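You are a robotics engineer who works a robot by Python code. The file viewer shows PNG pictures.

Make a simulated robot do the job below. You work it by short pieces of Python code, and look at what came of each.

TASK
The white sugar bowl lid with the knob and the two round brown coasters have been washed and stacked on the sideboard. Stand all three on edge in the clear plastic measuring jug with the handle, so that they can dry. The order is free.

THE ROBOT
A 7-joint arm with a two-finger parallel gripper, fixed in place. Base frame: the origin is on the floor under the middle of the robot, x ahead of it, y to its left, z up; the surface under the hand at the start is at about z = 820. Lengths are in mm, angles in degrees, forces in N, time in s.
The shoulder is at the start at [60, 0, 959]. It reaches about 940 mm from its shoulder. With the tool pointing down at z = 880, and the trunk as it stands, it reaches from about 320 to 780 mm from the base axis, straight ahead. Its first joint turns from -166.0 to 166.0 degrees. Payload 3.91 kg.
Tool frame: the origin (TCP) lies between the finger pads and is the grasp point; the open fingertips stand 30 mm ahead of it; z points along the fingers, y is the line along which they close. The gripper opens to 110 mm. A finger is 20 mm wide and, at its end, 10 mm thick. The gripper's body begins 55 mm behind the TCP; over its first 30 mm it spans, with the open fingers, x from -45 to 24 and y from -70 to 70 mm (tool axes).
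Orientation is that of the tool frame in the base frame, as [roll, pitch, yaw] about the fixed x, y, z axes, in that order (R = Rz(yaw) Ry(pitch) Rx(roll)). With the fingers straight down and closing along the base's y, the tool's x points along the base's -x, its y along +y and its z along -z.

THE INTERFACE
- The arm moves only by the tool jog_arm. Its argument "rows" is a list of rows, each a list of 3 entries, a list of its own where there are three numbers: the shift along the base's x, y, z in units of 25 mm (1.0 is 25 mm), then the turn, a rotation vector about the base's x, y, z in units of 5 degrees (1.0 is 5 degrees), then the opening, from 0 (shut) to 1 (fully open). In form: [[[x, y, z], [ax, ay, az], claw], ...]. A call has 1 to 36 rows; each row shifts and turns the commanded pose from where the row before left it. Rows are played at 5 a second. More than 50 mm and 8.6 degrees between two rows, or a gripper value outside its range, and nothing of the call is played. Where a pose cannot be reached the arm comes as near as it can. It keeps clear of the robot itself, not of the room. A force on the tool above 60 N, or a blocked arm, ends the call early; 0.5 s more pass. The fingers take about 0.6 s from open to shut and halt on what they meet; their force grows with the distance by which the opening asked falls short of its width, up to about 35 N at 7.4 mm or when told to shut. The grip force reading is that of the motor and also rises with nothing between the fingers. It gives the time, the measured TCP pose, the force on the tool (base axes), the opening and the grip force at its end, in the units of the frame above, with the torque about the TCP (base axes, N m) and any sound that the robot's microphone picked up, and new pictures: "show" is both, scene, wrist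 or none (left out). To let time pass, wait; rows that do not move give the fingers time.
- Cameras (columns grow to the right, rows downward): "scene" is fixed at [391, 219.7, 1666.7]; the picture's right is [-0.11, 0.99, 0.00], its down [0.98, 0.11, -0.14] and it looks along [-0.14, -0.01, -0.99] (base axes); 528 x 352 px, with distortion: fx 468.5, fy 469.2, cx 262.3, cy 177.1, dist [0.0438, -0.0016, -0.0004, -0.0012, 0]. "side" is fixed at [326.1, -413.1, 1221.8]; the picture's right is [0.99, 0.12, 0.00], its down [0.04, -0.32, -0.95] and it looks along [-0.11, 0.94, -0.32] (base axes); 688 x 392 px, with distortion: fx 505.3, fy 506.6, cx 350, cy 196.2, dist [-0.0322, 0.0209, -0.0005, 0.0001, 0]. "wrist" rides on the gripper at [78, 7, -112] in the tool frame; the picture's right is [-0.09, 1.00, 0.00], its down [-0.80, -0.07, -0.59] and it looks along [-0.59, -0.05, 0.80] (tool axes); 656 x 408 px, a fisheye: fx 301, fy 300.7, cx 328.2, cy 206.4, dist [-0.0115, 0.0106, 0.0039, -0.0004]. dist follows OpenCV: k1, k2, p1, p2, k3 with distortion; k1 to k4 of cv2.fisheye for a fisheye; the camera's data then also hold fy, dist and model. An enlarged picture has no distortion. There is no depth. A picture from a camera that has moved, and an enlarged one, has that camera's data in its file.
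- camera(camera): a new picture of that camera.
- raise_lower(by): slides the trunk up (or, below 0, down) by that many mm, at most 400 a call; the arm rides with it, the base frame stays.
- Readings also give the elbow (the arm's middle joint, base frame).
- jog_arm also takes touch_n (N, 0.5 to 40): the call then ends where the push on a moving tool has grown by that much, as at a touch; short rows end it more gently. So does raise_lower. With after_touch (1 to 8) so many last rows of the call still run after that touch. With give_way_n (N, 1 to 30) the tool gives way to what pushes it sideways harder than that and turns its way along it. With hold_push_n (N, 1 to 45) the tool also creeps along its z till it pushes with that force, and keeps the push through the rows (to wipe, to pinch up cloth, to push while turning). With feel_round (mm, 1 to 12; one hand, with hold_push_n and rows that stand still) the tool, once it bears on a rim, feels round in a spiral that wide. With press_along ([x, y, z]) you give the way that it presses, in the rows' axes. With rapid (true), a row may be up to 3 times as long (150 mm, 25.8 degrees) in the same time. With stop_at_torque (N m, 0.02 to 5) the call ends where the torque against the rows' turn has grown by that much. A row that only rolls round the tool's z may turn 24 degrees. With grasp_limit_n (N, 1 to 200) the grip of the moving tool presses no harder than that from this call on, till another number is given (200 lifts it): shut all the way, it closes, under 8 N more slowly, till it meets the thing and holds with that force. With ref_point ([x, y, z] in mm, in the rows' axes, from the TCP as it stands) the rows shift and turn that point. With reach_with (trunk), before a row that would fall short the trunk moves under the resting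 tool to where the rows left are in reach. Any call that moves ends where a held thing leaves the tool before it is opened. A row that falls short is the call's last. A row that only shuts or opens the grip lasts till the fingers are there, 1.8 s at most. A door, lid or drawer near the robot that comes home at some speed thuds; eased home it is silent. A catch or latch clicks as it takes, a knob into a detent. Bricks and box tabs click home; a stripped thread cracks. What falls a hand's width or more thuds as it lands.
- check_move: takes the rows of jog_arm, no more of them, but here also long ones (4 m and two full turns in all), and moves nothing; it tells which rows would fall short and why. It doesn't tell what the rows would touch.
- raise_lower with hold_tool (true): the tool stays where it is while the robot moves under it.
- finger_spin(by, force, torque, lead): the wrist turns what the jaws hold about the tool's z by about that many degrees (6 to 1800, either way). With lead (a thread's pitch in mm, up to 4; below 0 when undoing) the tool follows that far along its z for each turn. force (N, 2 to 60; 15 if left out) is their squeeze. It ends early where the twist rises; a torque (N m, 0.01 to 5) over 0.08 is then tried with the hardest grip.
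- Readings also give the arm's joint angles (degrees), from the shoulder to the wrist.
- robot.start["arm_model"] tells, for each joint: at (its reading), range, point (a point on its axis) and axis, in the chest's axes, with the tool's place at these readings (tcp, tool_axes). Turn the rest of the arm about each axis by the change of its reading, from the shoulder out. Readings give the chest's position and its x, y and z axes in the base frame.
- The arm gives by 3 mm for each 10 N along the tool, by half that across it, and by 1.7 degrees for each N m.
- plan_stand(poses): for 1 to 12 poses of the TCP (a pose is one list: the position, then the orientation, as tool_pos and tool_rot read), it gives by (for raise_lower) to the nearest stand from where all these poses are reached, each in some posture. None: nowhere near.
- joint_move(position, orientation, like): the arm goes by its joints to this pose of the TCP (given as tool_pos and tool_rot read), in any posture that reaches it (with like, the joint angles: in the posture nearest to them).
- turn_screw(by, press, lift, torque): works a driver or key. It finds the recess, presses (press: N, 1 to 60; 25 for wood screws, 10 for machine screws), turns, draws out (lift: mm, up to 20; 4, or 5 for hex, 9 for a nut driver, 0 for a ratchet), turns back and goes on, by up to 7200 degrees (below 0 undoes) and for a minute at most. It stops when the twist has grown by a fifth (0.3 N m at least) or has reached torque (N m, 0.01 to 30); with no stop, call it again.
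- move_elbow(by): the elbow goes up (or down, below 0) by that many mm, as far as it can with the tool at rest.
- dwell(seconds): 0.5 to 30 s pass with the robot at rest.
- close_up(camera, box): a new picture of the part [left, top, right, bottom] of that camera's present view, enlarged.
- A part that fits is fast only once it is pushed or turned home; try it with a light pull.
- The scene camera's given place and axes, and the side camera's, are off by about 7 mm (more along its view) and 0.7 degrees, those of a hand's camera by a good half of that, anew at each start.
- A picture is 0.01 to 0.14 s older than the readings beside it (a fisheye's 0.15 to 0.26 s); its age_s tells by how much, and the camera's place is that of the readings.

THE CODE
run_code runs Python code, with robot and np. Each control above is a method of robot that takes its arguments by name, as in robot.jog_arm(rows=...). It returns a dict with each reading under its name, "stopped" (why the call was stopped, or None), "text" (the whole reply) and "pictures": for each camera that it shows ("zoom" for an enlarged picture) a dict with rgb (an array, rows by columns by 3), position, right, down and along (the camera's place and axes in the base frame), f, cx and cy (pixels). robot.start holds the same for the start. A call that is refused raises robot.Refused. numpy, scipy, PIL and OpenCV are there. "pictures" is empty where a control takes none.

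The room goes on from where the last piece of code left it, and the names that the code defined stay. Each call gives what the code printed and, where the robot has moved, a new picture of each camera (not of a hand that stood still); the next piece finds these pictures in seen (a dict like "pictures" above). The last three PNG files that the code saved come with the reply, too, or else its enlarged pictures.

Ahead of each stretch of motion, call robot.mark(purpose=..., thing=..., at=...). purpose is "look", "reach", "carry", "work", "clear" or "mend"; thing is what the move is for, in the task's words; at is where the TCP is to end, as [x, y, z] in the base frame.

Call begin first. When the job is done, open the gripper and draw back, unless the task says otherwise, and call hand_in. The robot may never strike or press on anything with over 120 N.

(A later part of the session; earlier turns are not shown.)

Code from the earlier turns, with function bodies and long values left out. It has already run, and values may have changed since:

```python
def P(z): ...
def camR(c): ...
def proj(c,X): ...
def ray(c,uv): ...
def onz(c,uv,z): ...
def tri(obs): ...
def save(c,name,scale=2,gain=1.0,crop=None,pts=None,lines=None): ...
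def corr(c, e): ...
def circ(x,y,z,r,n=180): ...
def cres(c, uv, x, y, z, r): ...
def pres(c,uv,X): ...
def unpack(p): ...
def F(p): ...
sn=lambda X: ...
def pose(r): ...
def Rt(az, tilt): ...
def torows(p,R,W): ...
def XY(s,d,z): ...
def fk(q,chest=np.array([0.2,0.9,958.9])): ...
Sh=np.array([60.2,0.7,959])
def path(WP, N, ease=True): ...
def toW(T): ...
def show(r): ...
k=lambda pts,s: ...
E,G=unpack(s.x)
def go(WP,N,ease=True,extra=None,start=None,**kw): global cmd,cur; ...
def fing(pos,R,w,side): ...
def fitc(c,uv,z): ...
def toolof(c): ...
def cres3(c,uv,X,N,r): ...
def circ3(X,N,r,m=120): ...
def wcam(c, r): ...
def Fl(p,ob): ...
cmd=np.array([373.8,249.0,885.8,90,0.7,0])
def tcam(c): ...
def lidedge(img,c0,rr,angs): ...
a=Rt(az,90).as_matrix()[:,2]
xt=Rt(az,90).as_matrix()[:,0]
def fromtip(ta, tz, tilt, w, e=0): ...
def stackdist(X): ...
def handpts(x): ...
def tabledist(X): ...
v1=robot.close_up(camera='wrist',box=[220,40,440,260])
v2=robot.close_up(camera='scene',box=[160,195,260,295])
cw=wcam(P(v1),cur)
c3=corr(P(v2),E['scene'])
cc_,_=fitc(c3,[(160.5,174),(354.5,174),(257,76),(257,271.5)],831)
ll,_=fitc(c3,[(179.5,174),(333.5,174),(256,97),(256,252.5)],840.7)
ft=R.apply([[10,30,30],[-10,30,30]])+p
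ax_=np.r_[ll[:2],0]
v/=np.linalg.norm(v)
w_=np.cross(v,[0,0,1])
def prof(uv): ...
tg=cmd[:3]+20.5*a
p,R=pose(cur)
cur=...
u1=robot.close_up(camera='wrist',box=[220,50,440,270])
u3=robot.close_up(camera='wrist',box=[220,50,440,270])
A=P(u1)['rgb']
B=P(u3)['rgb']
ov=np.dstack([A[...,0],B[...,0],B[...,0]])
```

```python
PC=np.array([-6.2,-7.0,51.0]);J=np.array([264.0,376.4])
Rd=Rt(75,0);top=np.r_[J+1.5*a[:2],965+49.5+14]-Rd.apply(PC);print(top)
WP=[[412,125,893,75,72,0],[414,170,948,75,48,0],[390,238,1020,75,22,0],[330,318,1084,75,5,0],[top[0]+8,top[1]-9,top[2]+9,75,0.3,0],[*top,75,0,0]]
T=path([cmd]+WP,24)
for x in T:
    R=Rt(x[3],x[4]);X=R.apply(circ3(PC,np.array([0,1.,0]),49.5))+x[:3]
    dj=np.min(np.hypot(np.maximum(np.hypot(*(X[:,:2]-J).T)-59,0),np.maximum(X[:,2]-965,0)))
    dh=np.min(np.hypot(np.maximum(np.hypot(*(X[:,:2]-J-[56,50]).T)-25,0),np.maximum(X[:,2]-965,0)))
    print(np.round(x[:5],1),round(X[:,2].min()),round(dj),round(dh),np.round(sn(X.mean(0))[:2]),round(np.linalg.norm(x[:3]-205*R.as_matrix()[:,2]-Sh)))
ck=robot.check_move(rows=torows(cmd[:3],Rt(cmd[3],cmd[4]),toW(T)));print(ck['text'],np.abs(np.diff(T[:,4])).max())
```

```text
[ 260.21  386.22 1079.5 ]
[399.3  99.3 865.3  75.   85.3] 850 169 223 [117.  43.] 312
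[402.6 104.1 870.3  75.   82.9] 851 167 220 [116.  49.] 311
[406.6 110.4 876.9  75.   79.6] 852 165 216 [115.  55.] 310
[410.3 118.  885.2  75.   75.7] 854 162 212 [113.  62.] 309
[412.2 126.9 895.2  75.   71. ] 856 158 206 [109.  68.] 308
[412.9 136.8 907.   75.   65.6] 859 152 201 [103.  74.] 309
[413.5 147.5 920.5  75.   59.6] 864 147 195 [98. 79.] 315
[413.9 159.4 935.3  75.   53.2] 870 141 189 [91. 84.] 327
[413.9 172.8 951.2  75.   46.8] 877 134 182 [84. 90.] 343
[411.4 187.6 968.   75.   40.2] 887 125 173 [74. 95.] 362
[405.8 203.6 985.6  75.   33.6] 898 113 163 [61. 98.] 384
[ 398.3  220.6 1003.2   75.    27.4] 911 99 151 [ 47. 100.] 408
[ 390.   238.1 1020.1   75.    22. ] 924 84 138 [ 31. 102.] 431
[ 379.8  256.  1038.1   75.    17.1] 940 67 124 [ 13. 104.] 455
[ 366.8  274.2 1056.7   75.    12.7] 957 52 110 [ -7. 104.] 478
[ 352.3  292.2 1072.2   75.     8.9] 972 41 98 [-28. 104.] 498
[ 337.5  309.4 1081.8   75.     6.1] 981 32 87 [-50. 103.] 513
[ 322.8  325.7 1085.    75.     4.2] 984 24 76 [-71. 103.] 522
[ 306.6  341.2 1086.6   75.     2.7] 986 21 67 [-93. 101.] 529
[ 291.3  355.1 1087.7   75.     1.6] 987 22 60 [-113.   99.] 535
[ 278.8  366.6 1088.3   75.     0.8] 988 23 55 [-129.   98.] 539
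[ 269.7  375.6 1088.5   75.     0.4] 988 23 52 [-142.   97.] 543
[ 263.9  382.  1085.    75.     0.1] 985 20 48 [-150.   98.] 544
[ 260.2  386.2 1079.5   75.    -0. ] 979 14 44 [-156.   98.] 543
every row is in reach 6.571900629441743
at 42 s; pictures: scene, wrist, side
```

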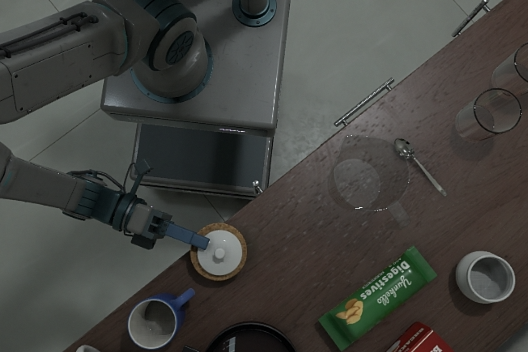

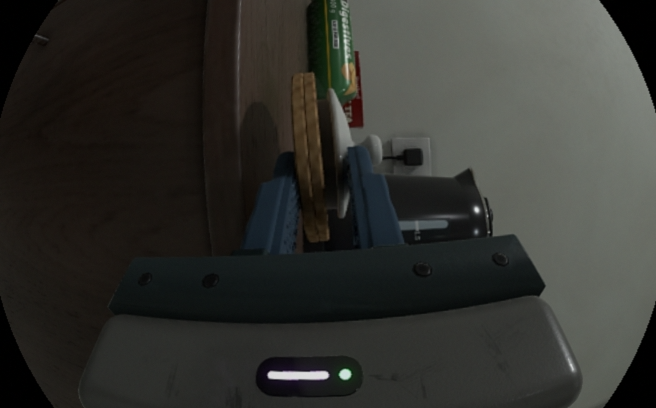

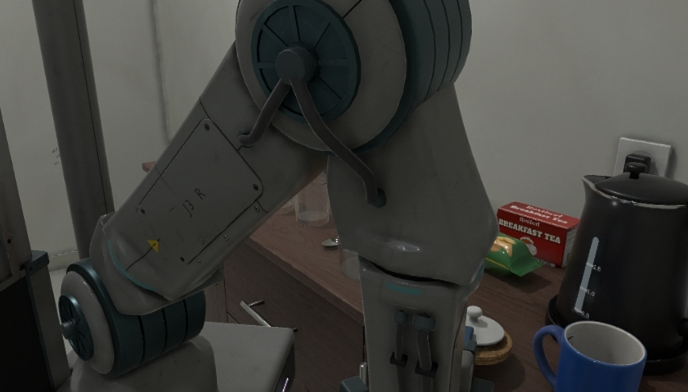

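```python
go(WP,24)
u4=robot.close_up(camera='wrist',box=[220,50,440,270])
u5=robot.close_up(camera='wrist',box=[205,10,415,250])
u6=robot.close_up(camera='side',box=[320,115,425,290])
A=P(u3)['rgb'];B=P(u4)['rgb']
ov=np.dstack([A[...,0],B[...,0],B[...,0]]);save({'rgb':ov},'a.png',1.5,1.8,crop=[150,80,520,600])
p,R=pose(cur)
def ovl(cc): return [proj(cc,R.apply(circ3(PC+[0,dy,0],np.array([0,1.,0]),49.5))+p) for dy in(-5.5,)]+[proj(cc,circ(*G[k_])) for k_ in('jb','jt')]
save(P(u5),'b.png',1.5,1.8,lines=ovl(wcam(P(u5),cur)))
save(P(u6),'c.png',3,1.8,lines=ovl(corr(P(u6),E['side'])),crop=[200,0,490,389])
```

```text
{'stopped': None, 'time_s': 49.2, 'tool_pos': [261.5, 384.3, 1079.5], 'tool_rot': [179.9, 0.0, 165.2], 'wrist_force': [0.2, -0.9, 0.1], 'moment': [-0.01, -0.01, 0.02], 'grip_width': 22.9, 'finger_force': 34.8, 'joint angles': [-19.1, 10.1, 49.4, 97.0, -7.7, 76.5, 84.8], 'elbow': [135.2, 56.3, 1328.4], 'chest position': [0.2, 0.8, 958.9]}
cmd [ 260.21  386.22 1079.5    75.     -0.      0.  ]
at 49 s; pictures: scene, wrist, side, a.png, b.png, c.png
```

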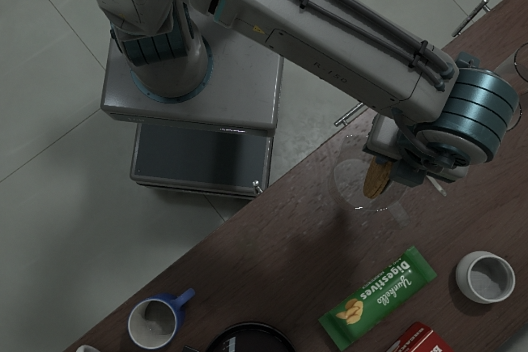

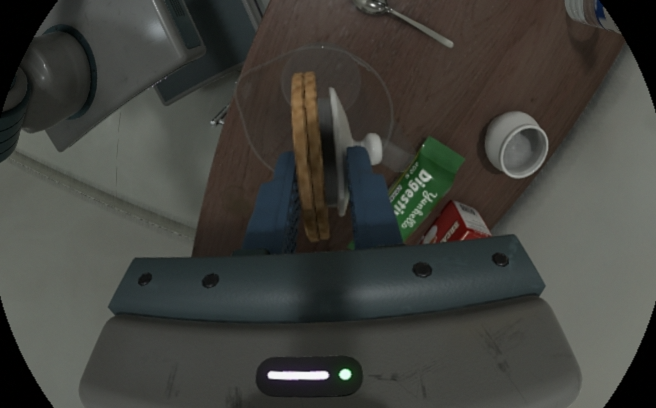

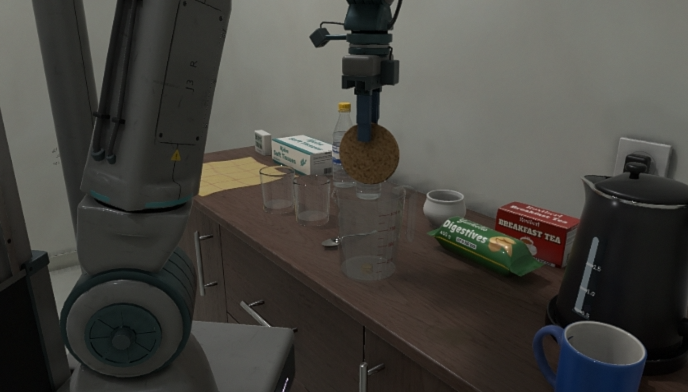

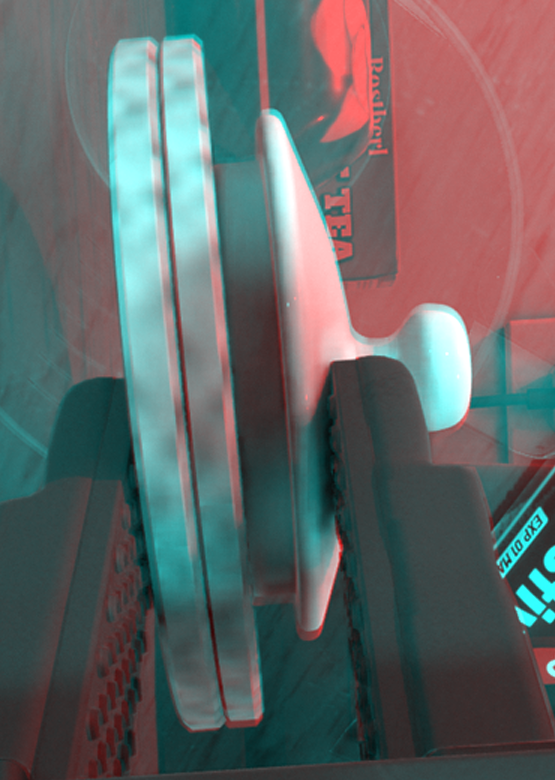

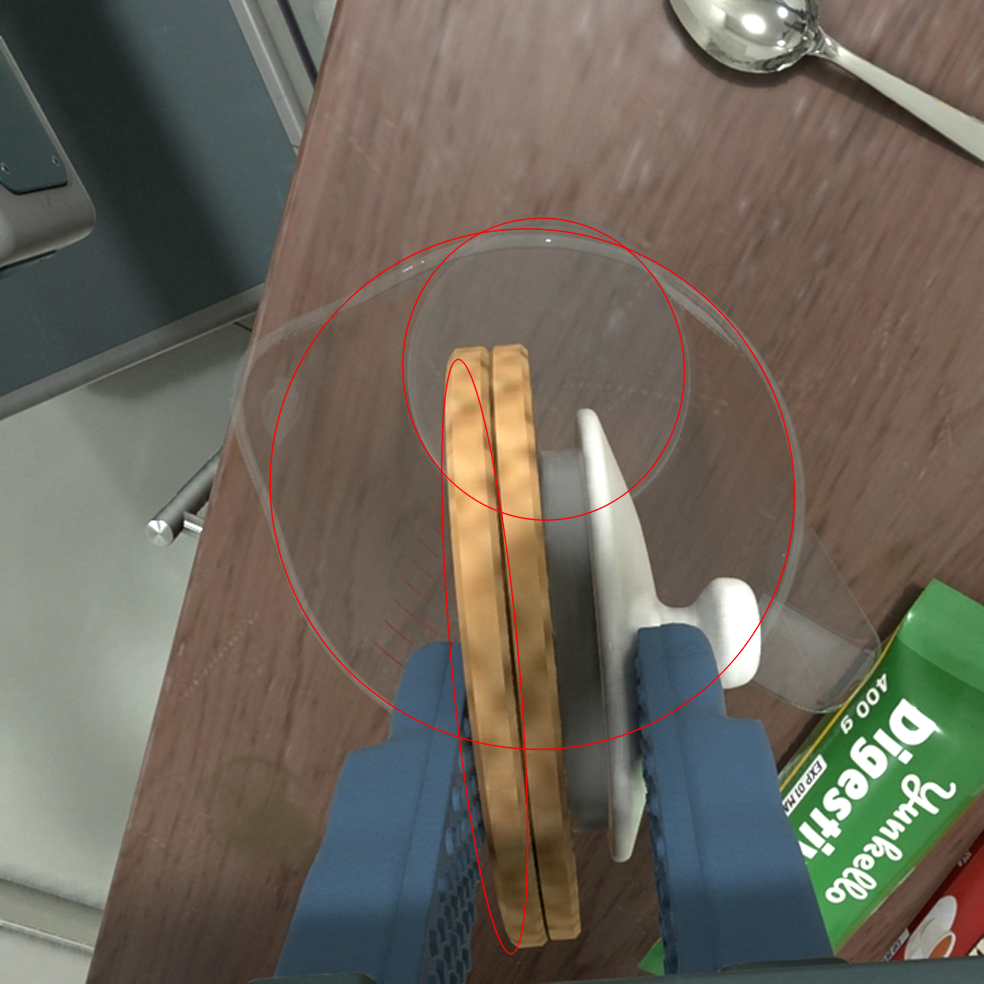

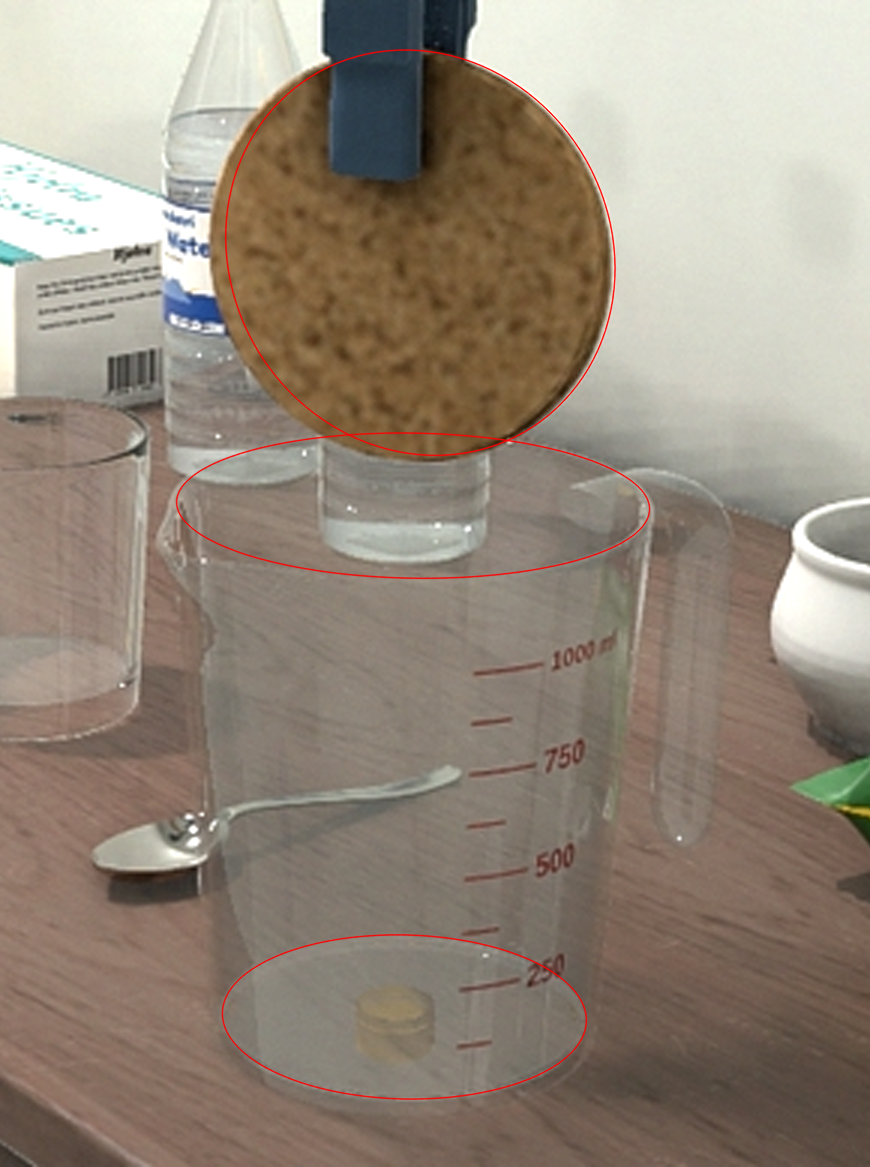

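```python
PC=np.array([-5.0,-6.3,52.2])
xy=(cmd[:3]-1.5*xt+1.5*a)[:2]
go([[*xy,1060,75,0,0],[*xy,958,75,0,0]],10)
u5=robot.close_up(camera='wrist',box=[170,20,480,290])
u6=robot.close_up(camera='side',box=[325,165,420,290])
p,R=pose(cur)
save(P(u5),'b.png',1.5,1.8,lines=ovl(wcam(P(u5),cur)))
save(P(u6),'c.png',3,1.8,lines=ovl(corr(P(u6),E['side'])),crop=[180,0,510,389])
```

```text
{'stopped': None, 'time_s': 53.7, 'tool_pos': [261.4, 386.8, 958.0], 'tool_rot': [179.9, -0.1, 165.2], 'wrist_force': [0.3, -0.1, -1.6], 'moment': [-0.03, 0.01, -0.02], 'grip_width': 22.5, 'finger_force': 34.6, 'joint angles': [-21.5, 17.9, 48.4, 110.2, -15.4, 58.6, 91.5], 'elbow': [181.5, 75.2, 1312.5], 'chest position': [0.2, 0.9, 959.3]}
cmd [262.05 387.28 958.    75.     0.     0.  ]
at 54 s; pictures: scene, wrist, side, b.png, c.png
```

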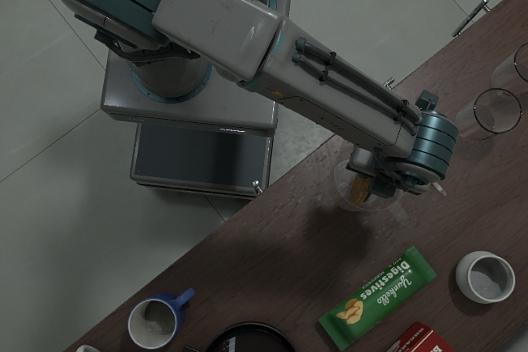

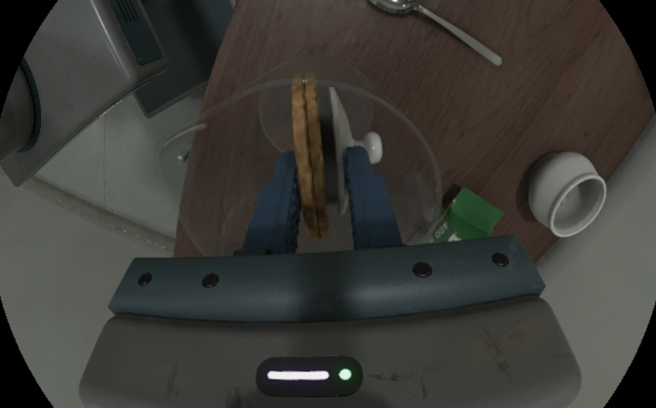

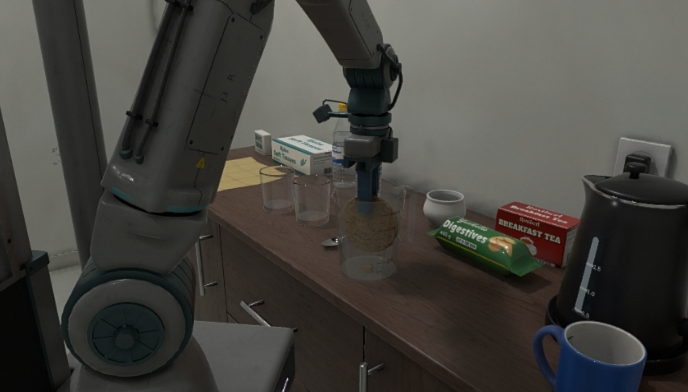

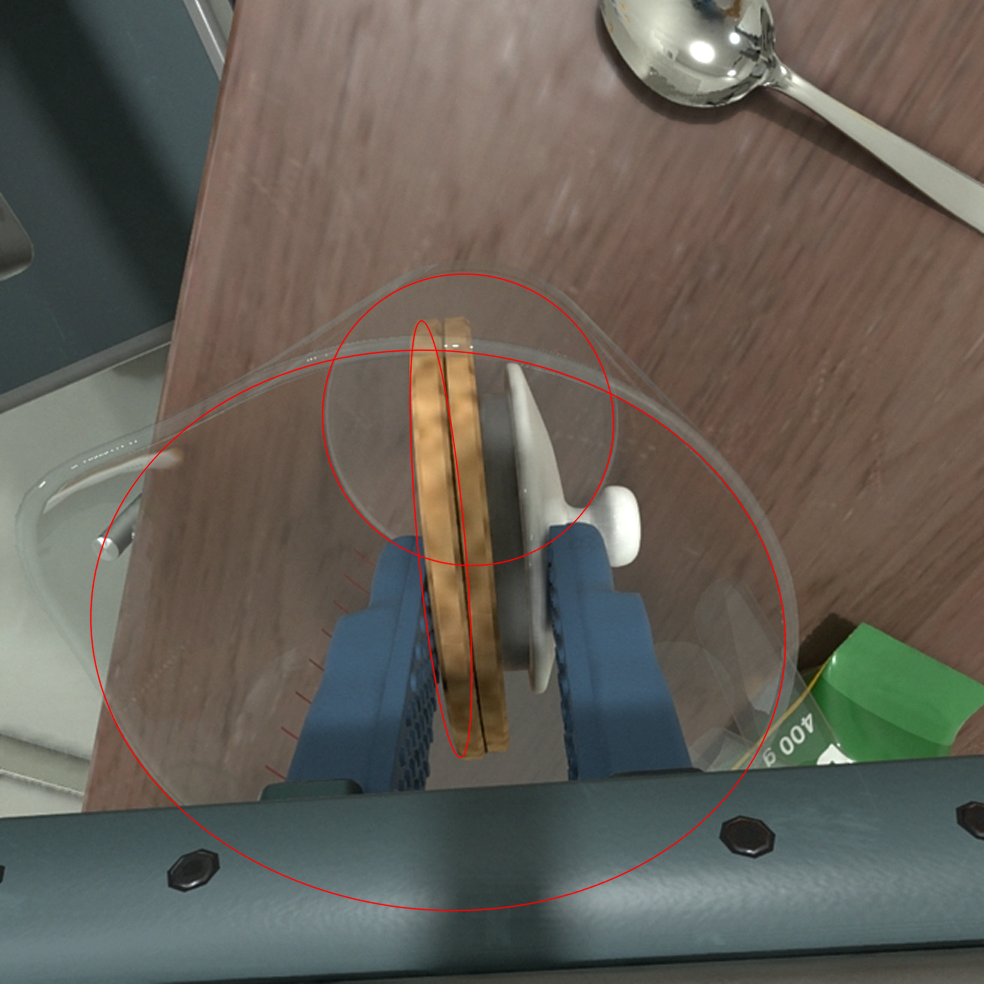

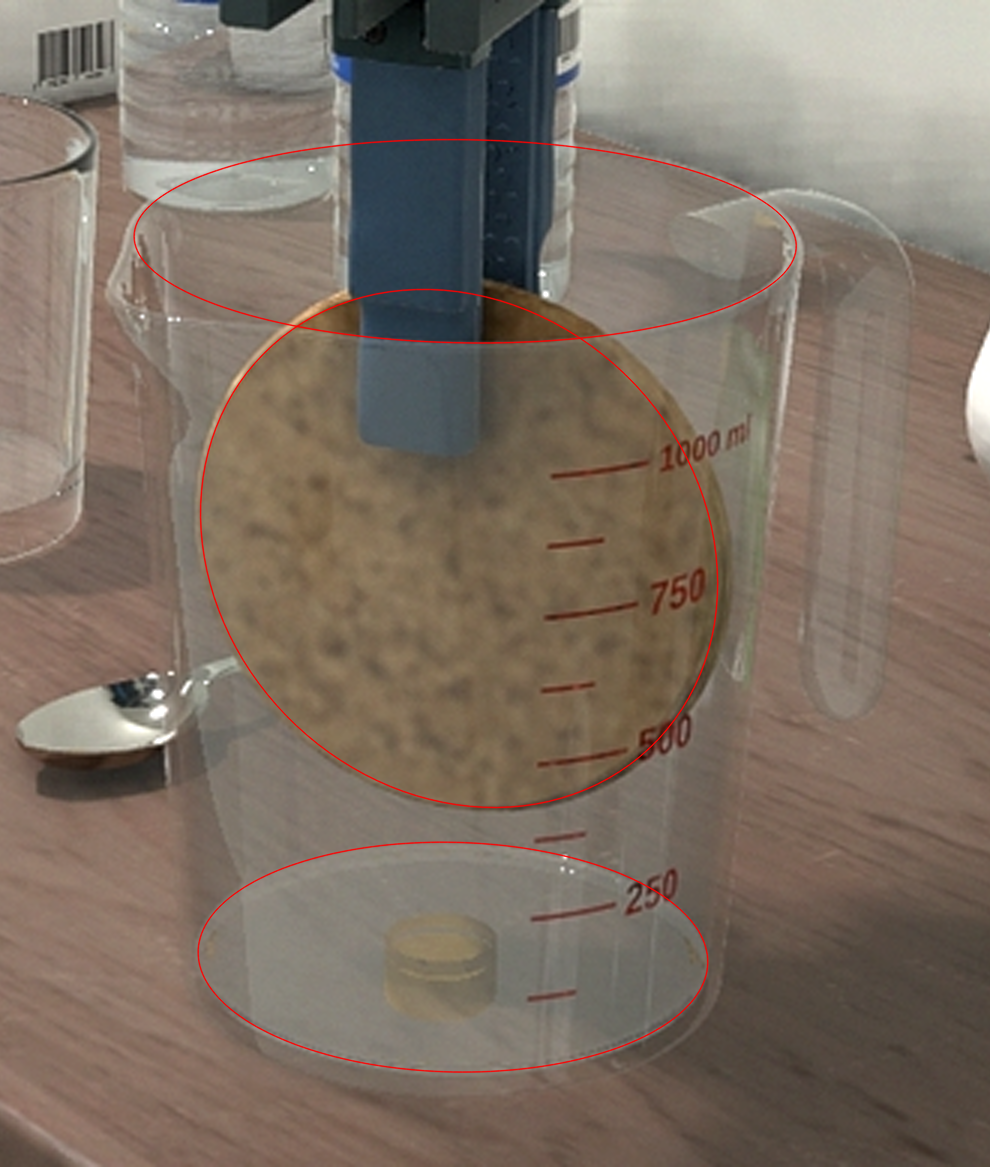

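```python
xy=(cmd[:3]-0.8*a)[:2]
go([[*xy,931,75,0,0]],6,ease=False,extra=[[*xy,z,75,0,0] for z in(929,927.5,926,924.5,923)],touch_n=2.5)
u5=robot.close_up(camera='wrist',box=[170,20,480,290])
u6=robot.close_up(camera='side',box=[325,165,420,290])
p,R=pose(cur)
save(P(u5),'b.png',1.5,1.8,lines=ovl(wcam(P(u5),cur))[1:])
save(P(u6),'c.png',3,1.8,lines=ovl(corr(P(u6),E['side'])),crop=[180,0,510,389])
```

```text
{'stopped': "stopped in row 9: the force on the tool changed by as much as was asked; the commanded pose now lies on the row's line, as far along as the tool got", 'time_s': 58.0, 'tool_pos': [261.9, 385.2, 929.3], 'tool_rot': [179.9, 0.0, 165.2], 'wrist_force': [-1.1, 0.1, -1.4], 'moment': [-0.01, -0.01, -0.01], 'grip_width': 22.5, 'finger_force': 34.9, 'joint angles': [-23.3, 20.2, 46.7, 112.7, -17.9, 54.4, 93.6], 'elbow': [190.1, 87.0, 1307.4], 'chest position': [0.2, 0.9, 959.2]}
cmd [261.84 386.5  923.    75.     0.     0.  ]
at 58 s; pictures: scene, wrist, side, b.png, c.png
```

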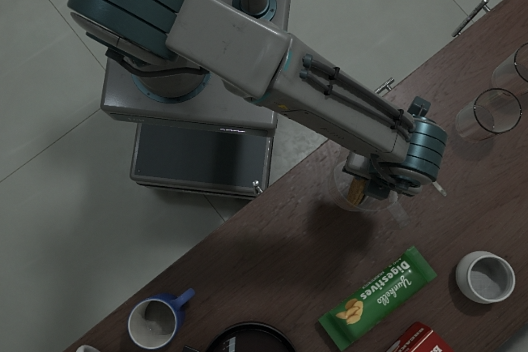

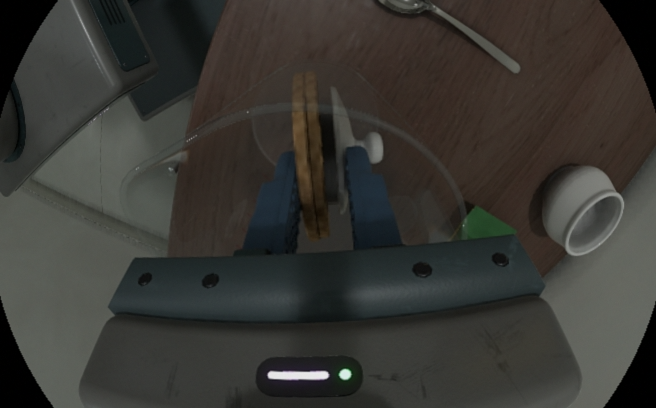

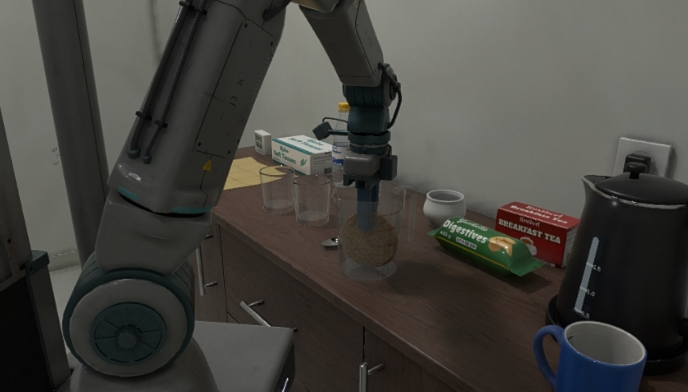

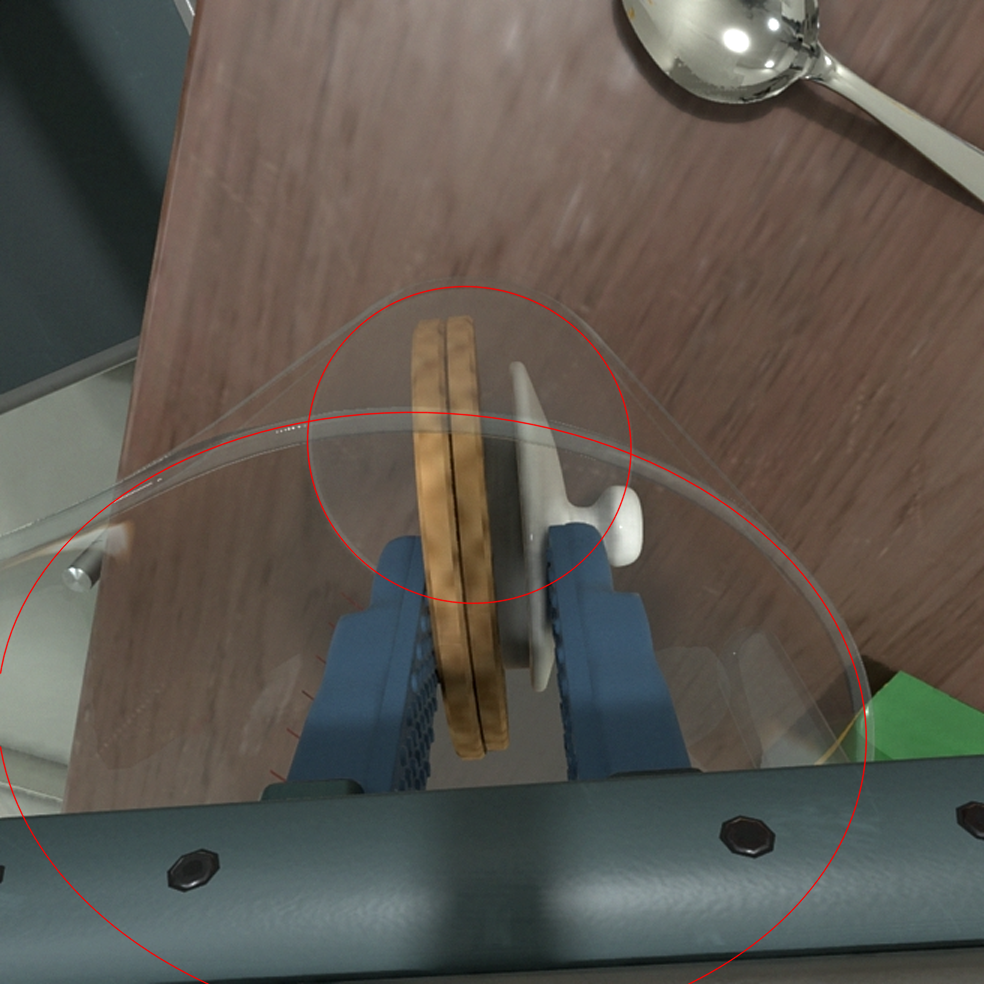

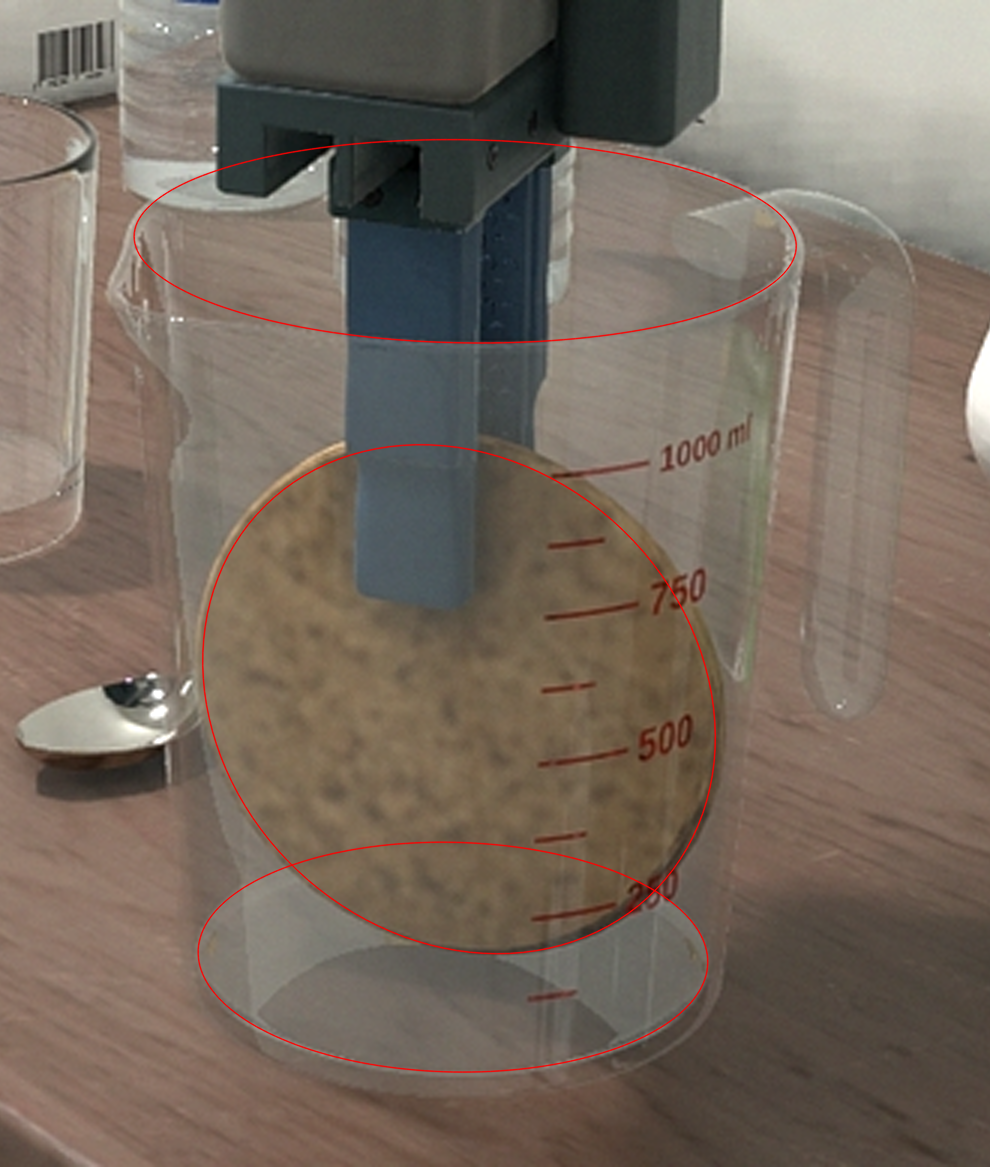

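```python
cmd[2]=929.3
robot.mark(purpose='clear',thing='the lid and both coasters standing in the measuring jug',at=[262,386.5,1090])
cur=robot.jog_arm(rows=[[[0,0,-0.5/25],[0,0,0],23/110],[[0,0,-0.5/25],[0,0,0],27/110],[[0,0,0],[0,0,0],32/110]]);cmd[2]-=1;cmd[5]=32/110;show(cur);print(cur['text'][-200:])
u5=robot.close_up(camera='wrist',box=[220,40,430,260])
u6=robot.close_up(camera='side',box=[325,165,420,290])
save(P(u5),'b.png',1.5,1.8)
save(P(u6),'c.png',2,1.8,crop=[180,0,510,389])
```

```text
{'stopped': None, 'time_s': 59.4, 'tool_pos': [262.2, 384.7, 929.2], 'tool_rot': [179.9, 0.0, 165.2], 'wrist_force': [-0.3, -1.4, -0.1], 'moment': [0.01, 0.03, 0.02], 'grip_width': 31.9, 'finger_force': 0.0, 'joint angles': [-23.3, 20.2, 46.7, 112.7, -17.8, 54.4, 93.5], 'elbow': [187.6, 85.6, 1309.5], 'chest position': [0.2, 0.9, 959.3]}
llow a turn about the tool's z of: [90.0, -310.0]
trunk travel left (down, up): [-405.0, 205.0]
chest position: [0.2, 0.9, 959.3]
chest axes: [[1.0, 0.0, 0.0], [0.0, 1.0, -0.0002], [0.0, 0.0002, 1.0]]
at 59 s; pictures: scene, wrist, side, b.png, c.png
```

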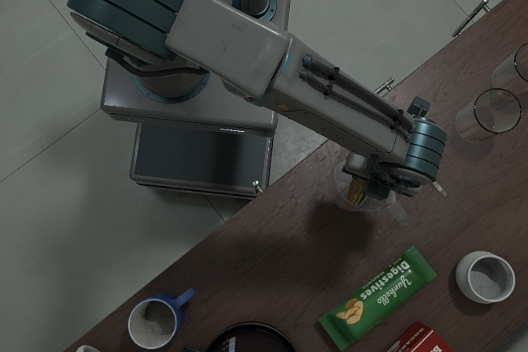

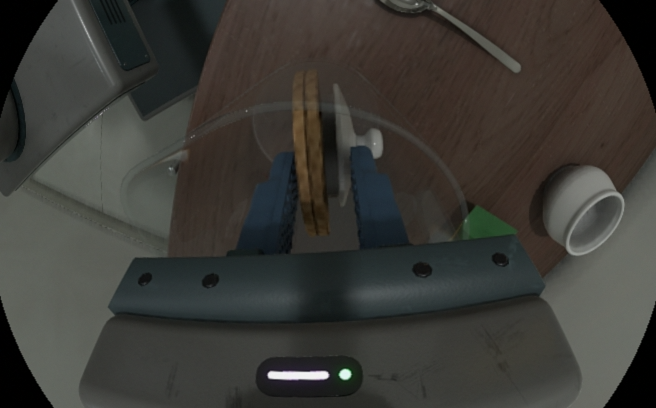

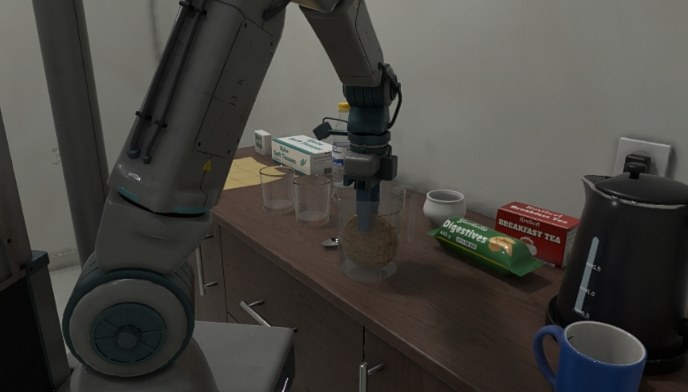

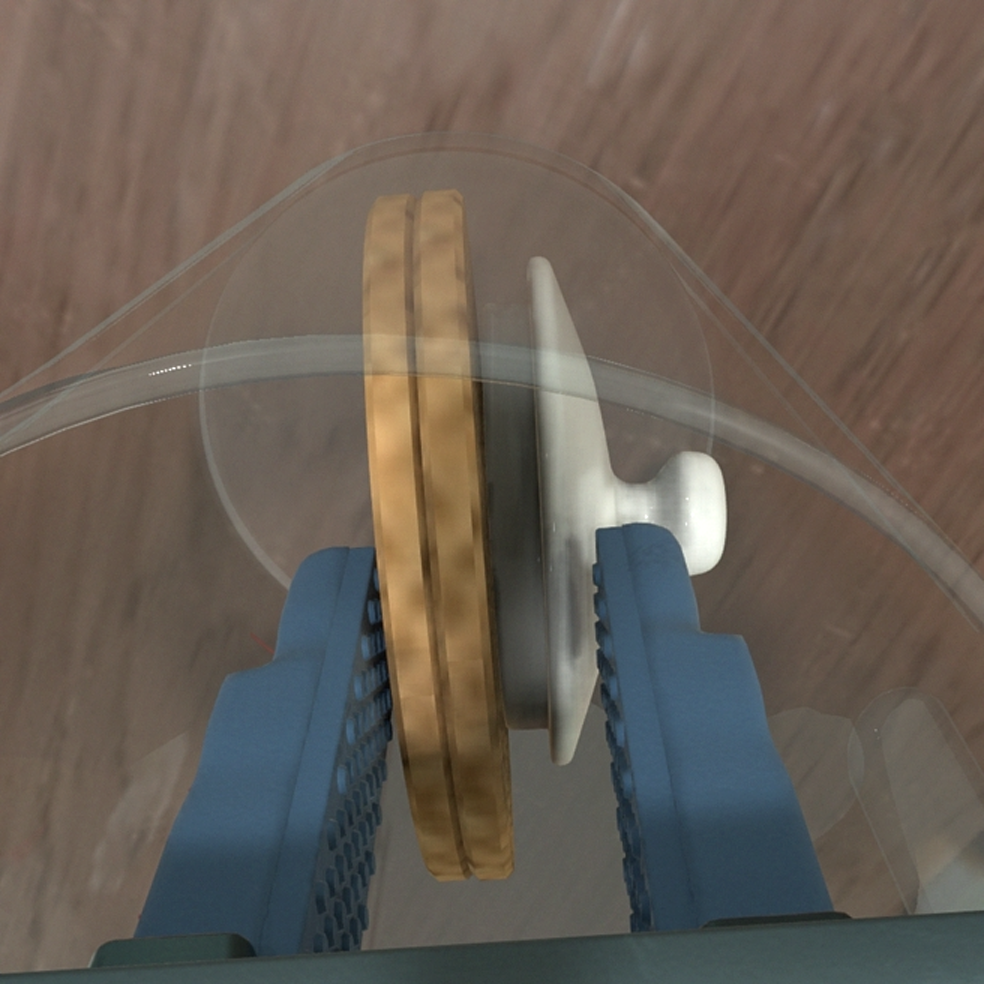

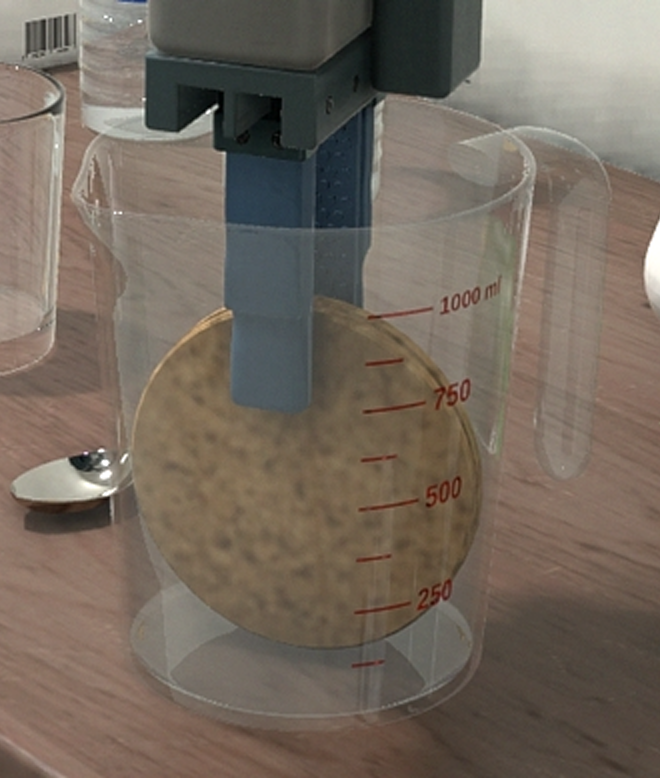

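```python
dz=[1.5,2.5,4,6,9,13,18,22,24,24,20,14,7]
gw=[35.5,39,42.5,42.5,42.5,42.5,42.5,42.5,42.5,60,85,110,110]
cur=robot.jog_arm(rows=[[[0,0,d/25],[0,0,0],g/110] for d,g in zip(dz,gw)]);cmd[2]+=sum(dz);cmd[5]=1;show(cur);print(cur['text'][-120:])
u5=robot.close_up(camera='wrist',box=[230,20,410,200])
u6=robot.close_up(camera='side',box=[325,165,420,290])
u7=robot.close_up(camera='scene',box=[320,125,450,230])
save(P(u5),'a.png',1.5,1.8)
save(P(u6),'b.png',2,1.8,crop=[180,0,510,389])
save(P(u7),'c.png',2,1.8)
```

```text
{'stopped': None, 'time_s': 62.4, 'tool_pos': [261.6, 384.1, 1092.5], 'tool_rot': [179.6, 0.1, 165.1], 'wrist_force': [0.0, 0.0, 0.2], 'moment': [-0.03, -0.01, 0.03], 'grip_width': 110.0, 'finger_force': 0.1, 'joint angles': [-19.7, 9.9, 48.8, 94.9, -7.5, 78.4, 84.5], 'elbow': [134.2, 58.4, 1331.3], 'chest position': [0.2, 0.9, 959.3]}
[-405.0, 205.0]
chest position: [0.2, 0.9, 959.3]
chest axes: [[1.0, 0.0, 0.0], [0.0, 1.0, -0.0002], [0.0, 0.0002, 1.0]]
at 62 s; pictures: scene, wrist, side, a.png, b.png, c.png
```

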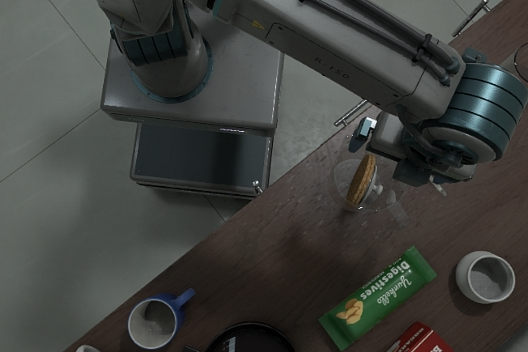

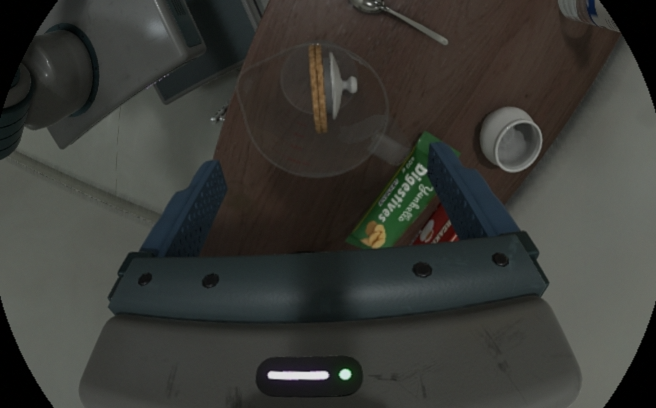

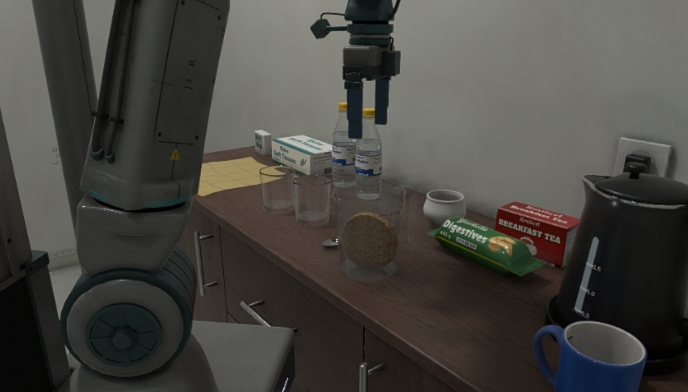

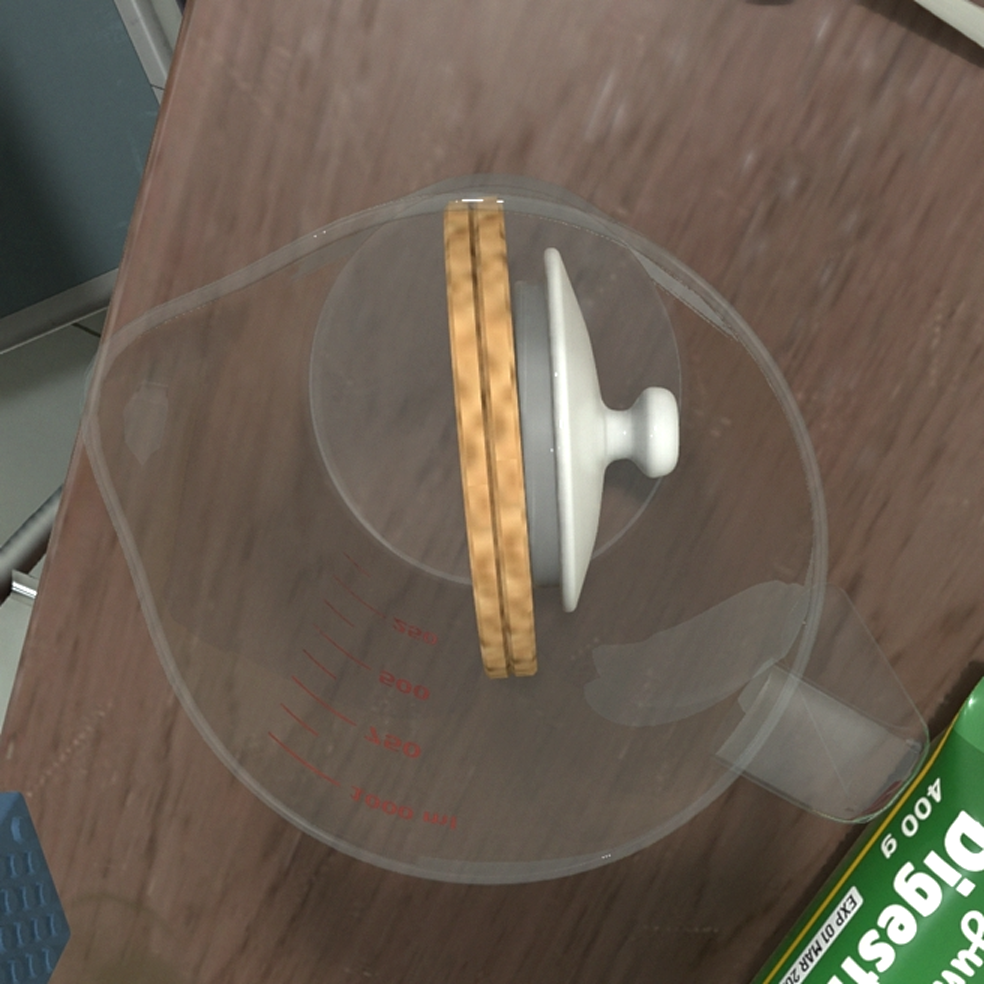

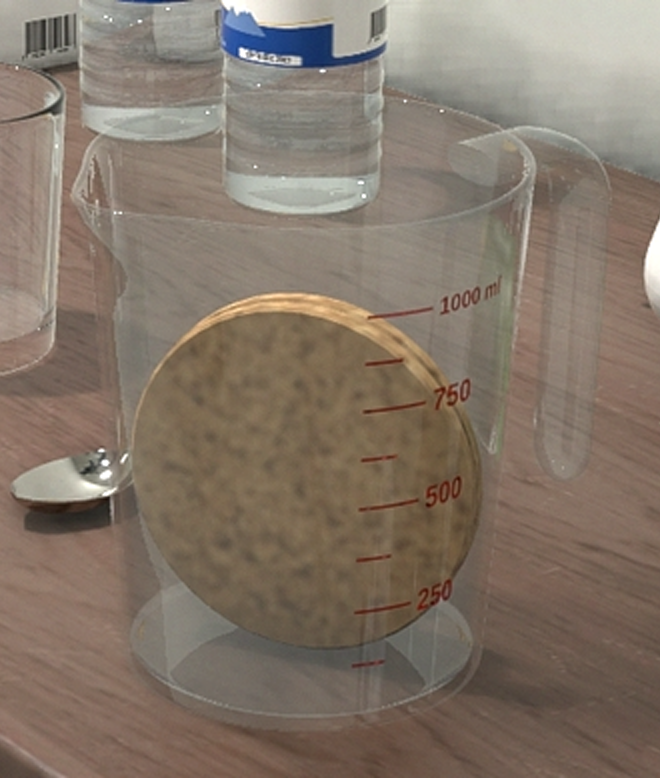

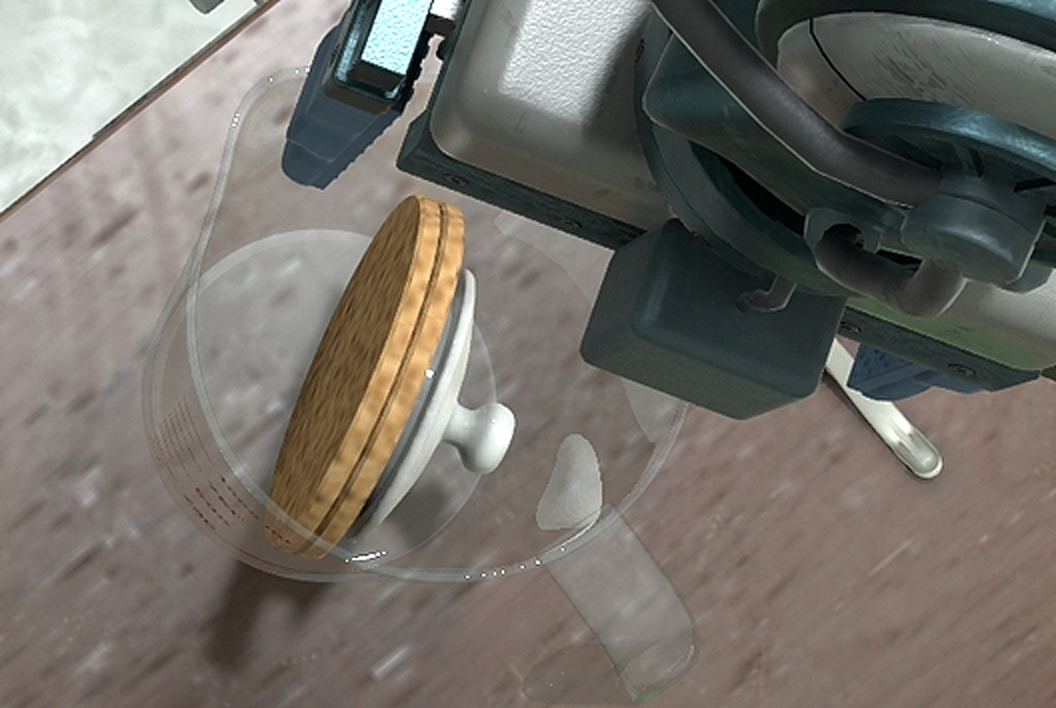

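```python
r=robot.dwell(seconds=4);print(r['text'][-150:])
u8=robot.close_up(camera='scene',box=[320,125,450,230])
u9=robot.close_up(camera='wrist',box=[230,20,410,200])
A=P(u7)['rgb'];B=P(u8)['rgb'];save({'rgb':np.dstack([A[...,0],B[...,0],B[...,0]])},'a.png',2,1.8)
save(P(u9),'b.png',1,1.8)
A=robot.start['pictures']['side']['rgb'];B=robot.camera(camera='side')['pictures']['side']['rgb'];save({'rgb':np.dstack([A[...,1],B[...,1],B[...,1]])},'c.png',2,1.8)
```

```text
trunk travel left (down, up): [-405.0, 205.0]
chest position: [0.2, 0.9, 959.3]
chest axes: [[1.0, 0.0, 0.0], [0.0, 1.0, -0.0002], [0.0, 0.0002, 1.0]]
at 66 s; pictures: scene, wrist, side, a.png, b.png, c.png
```

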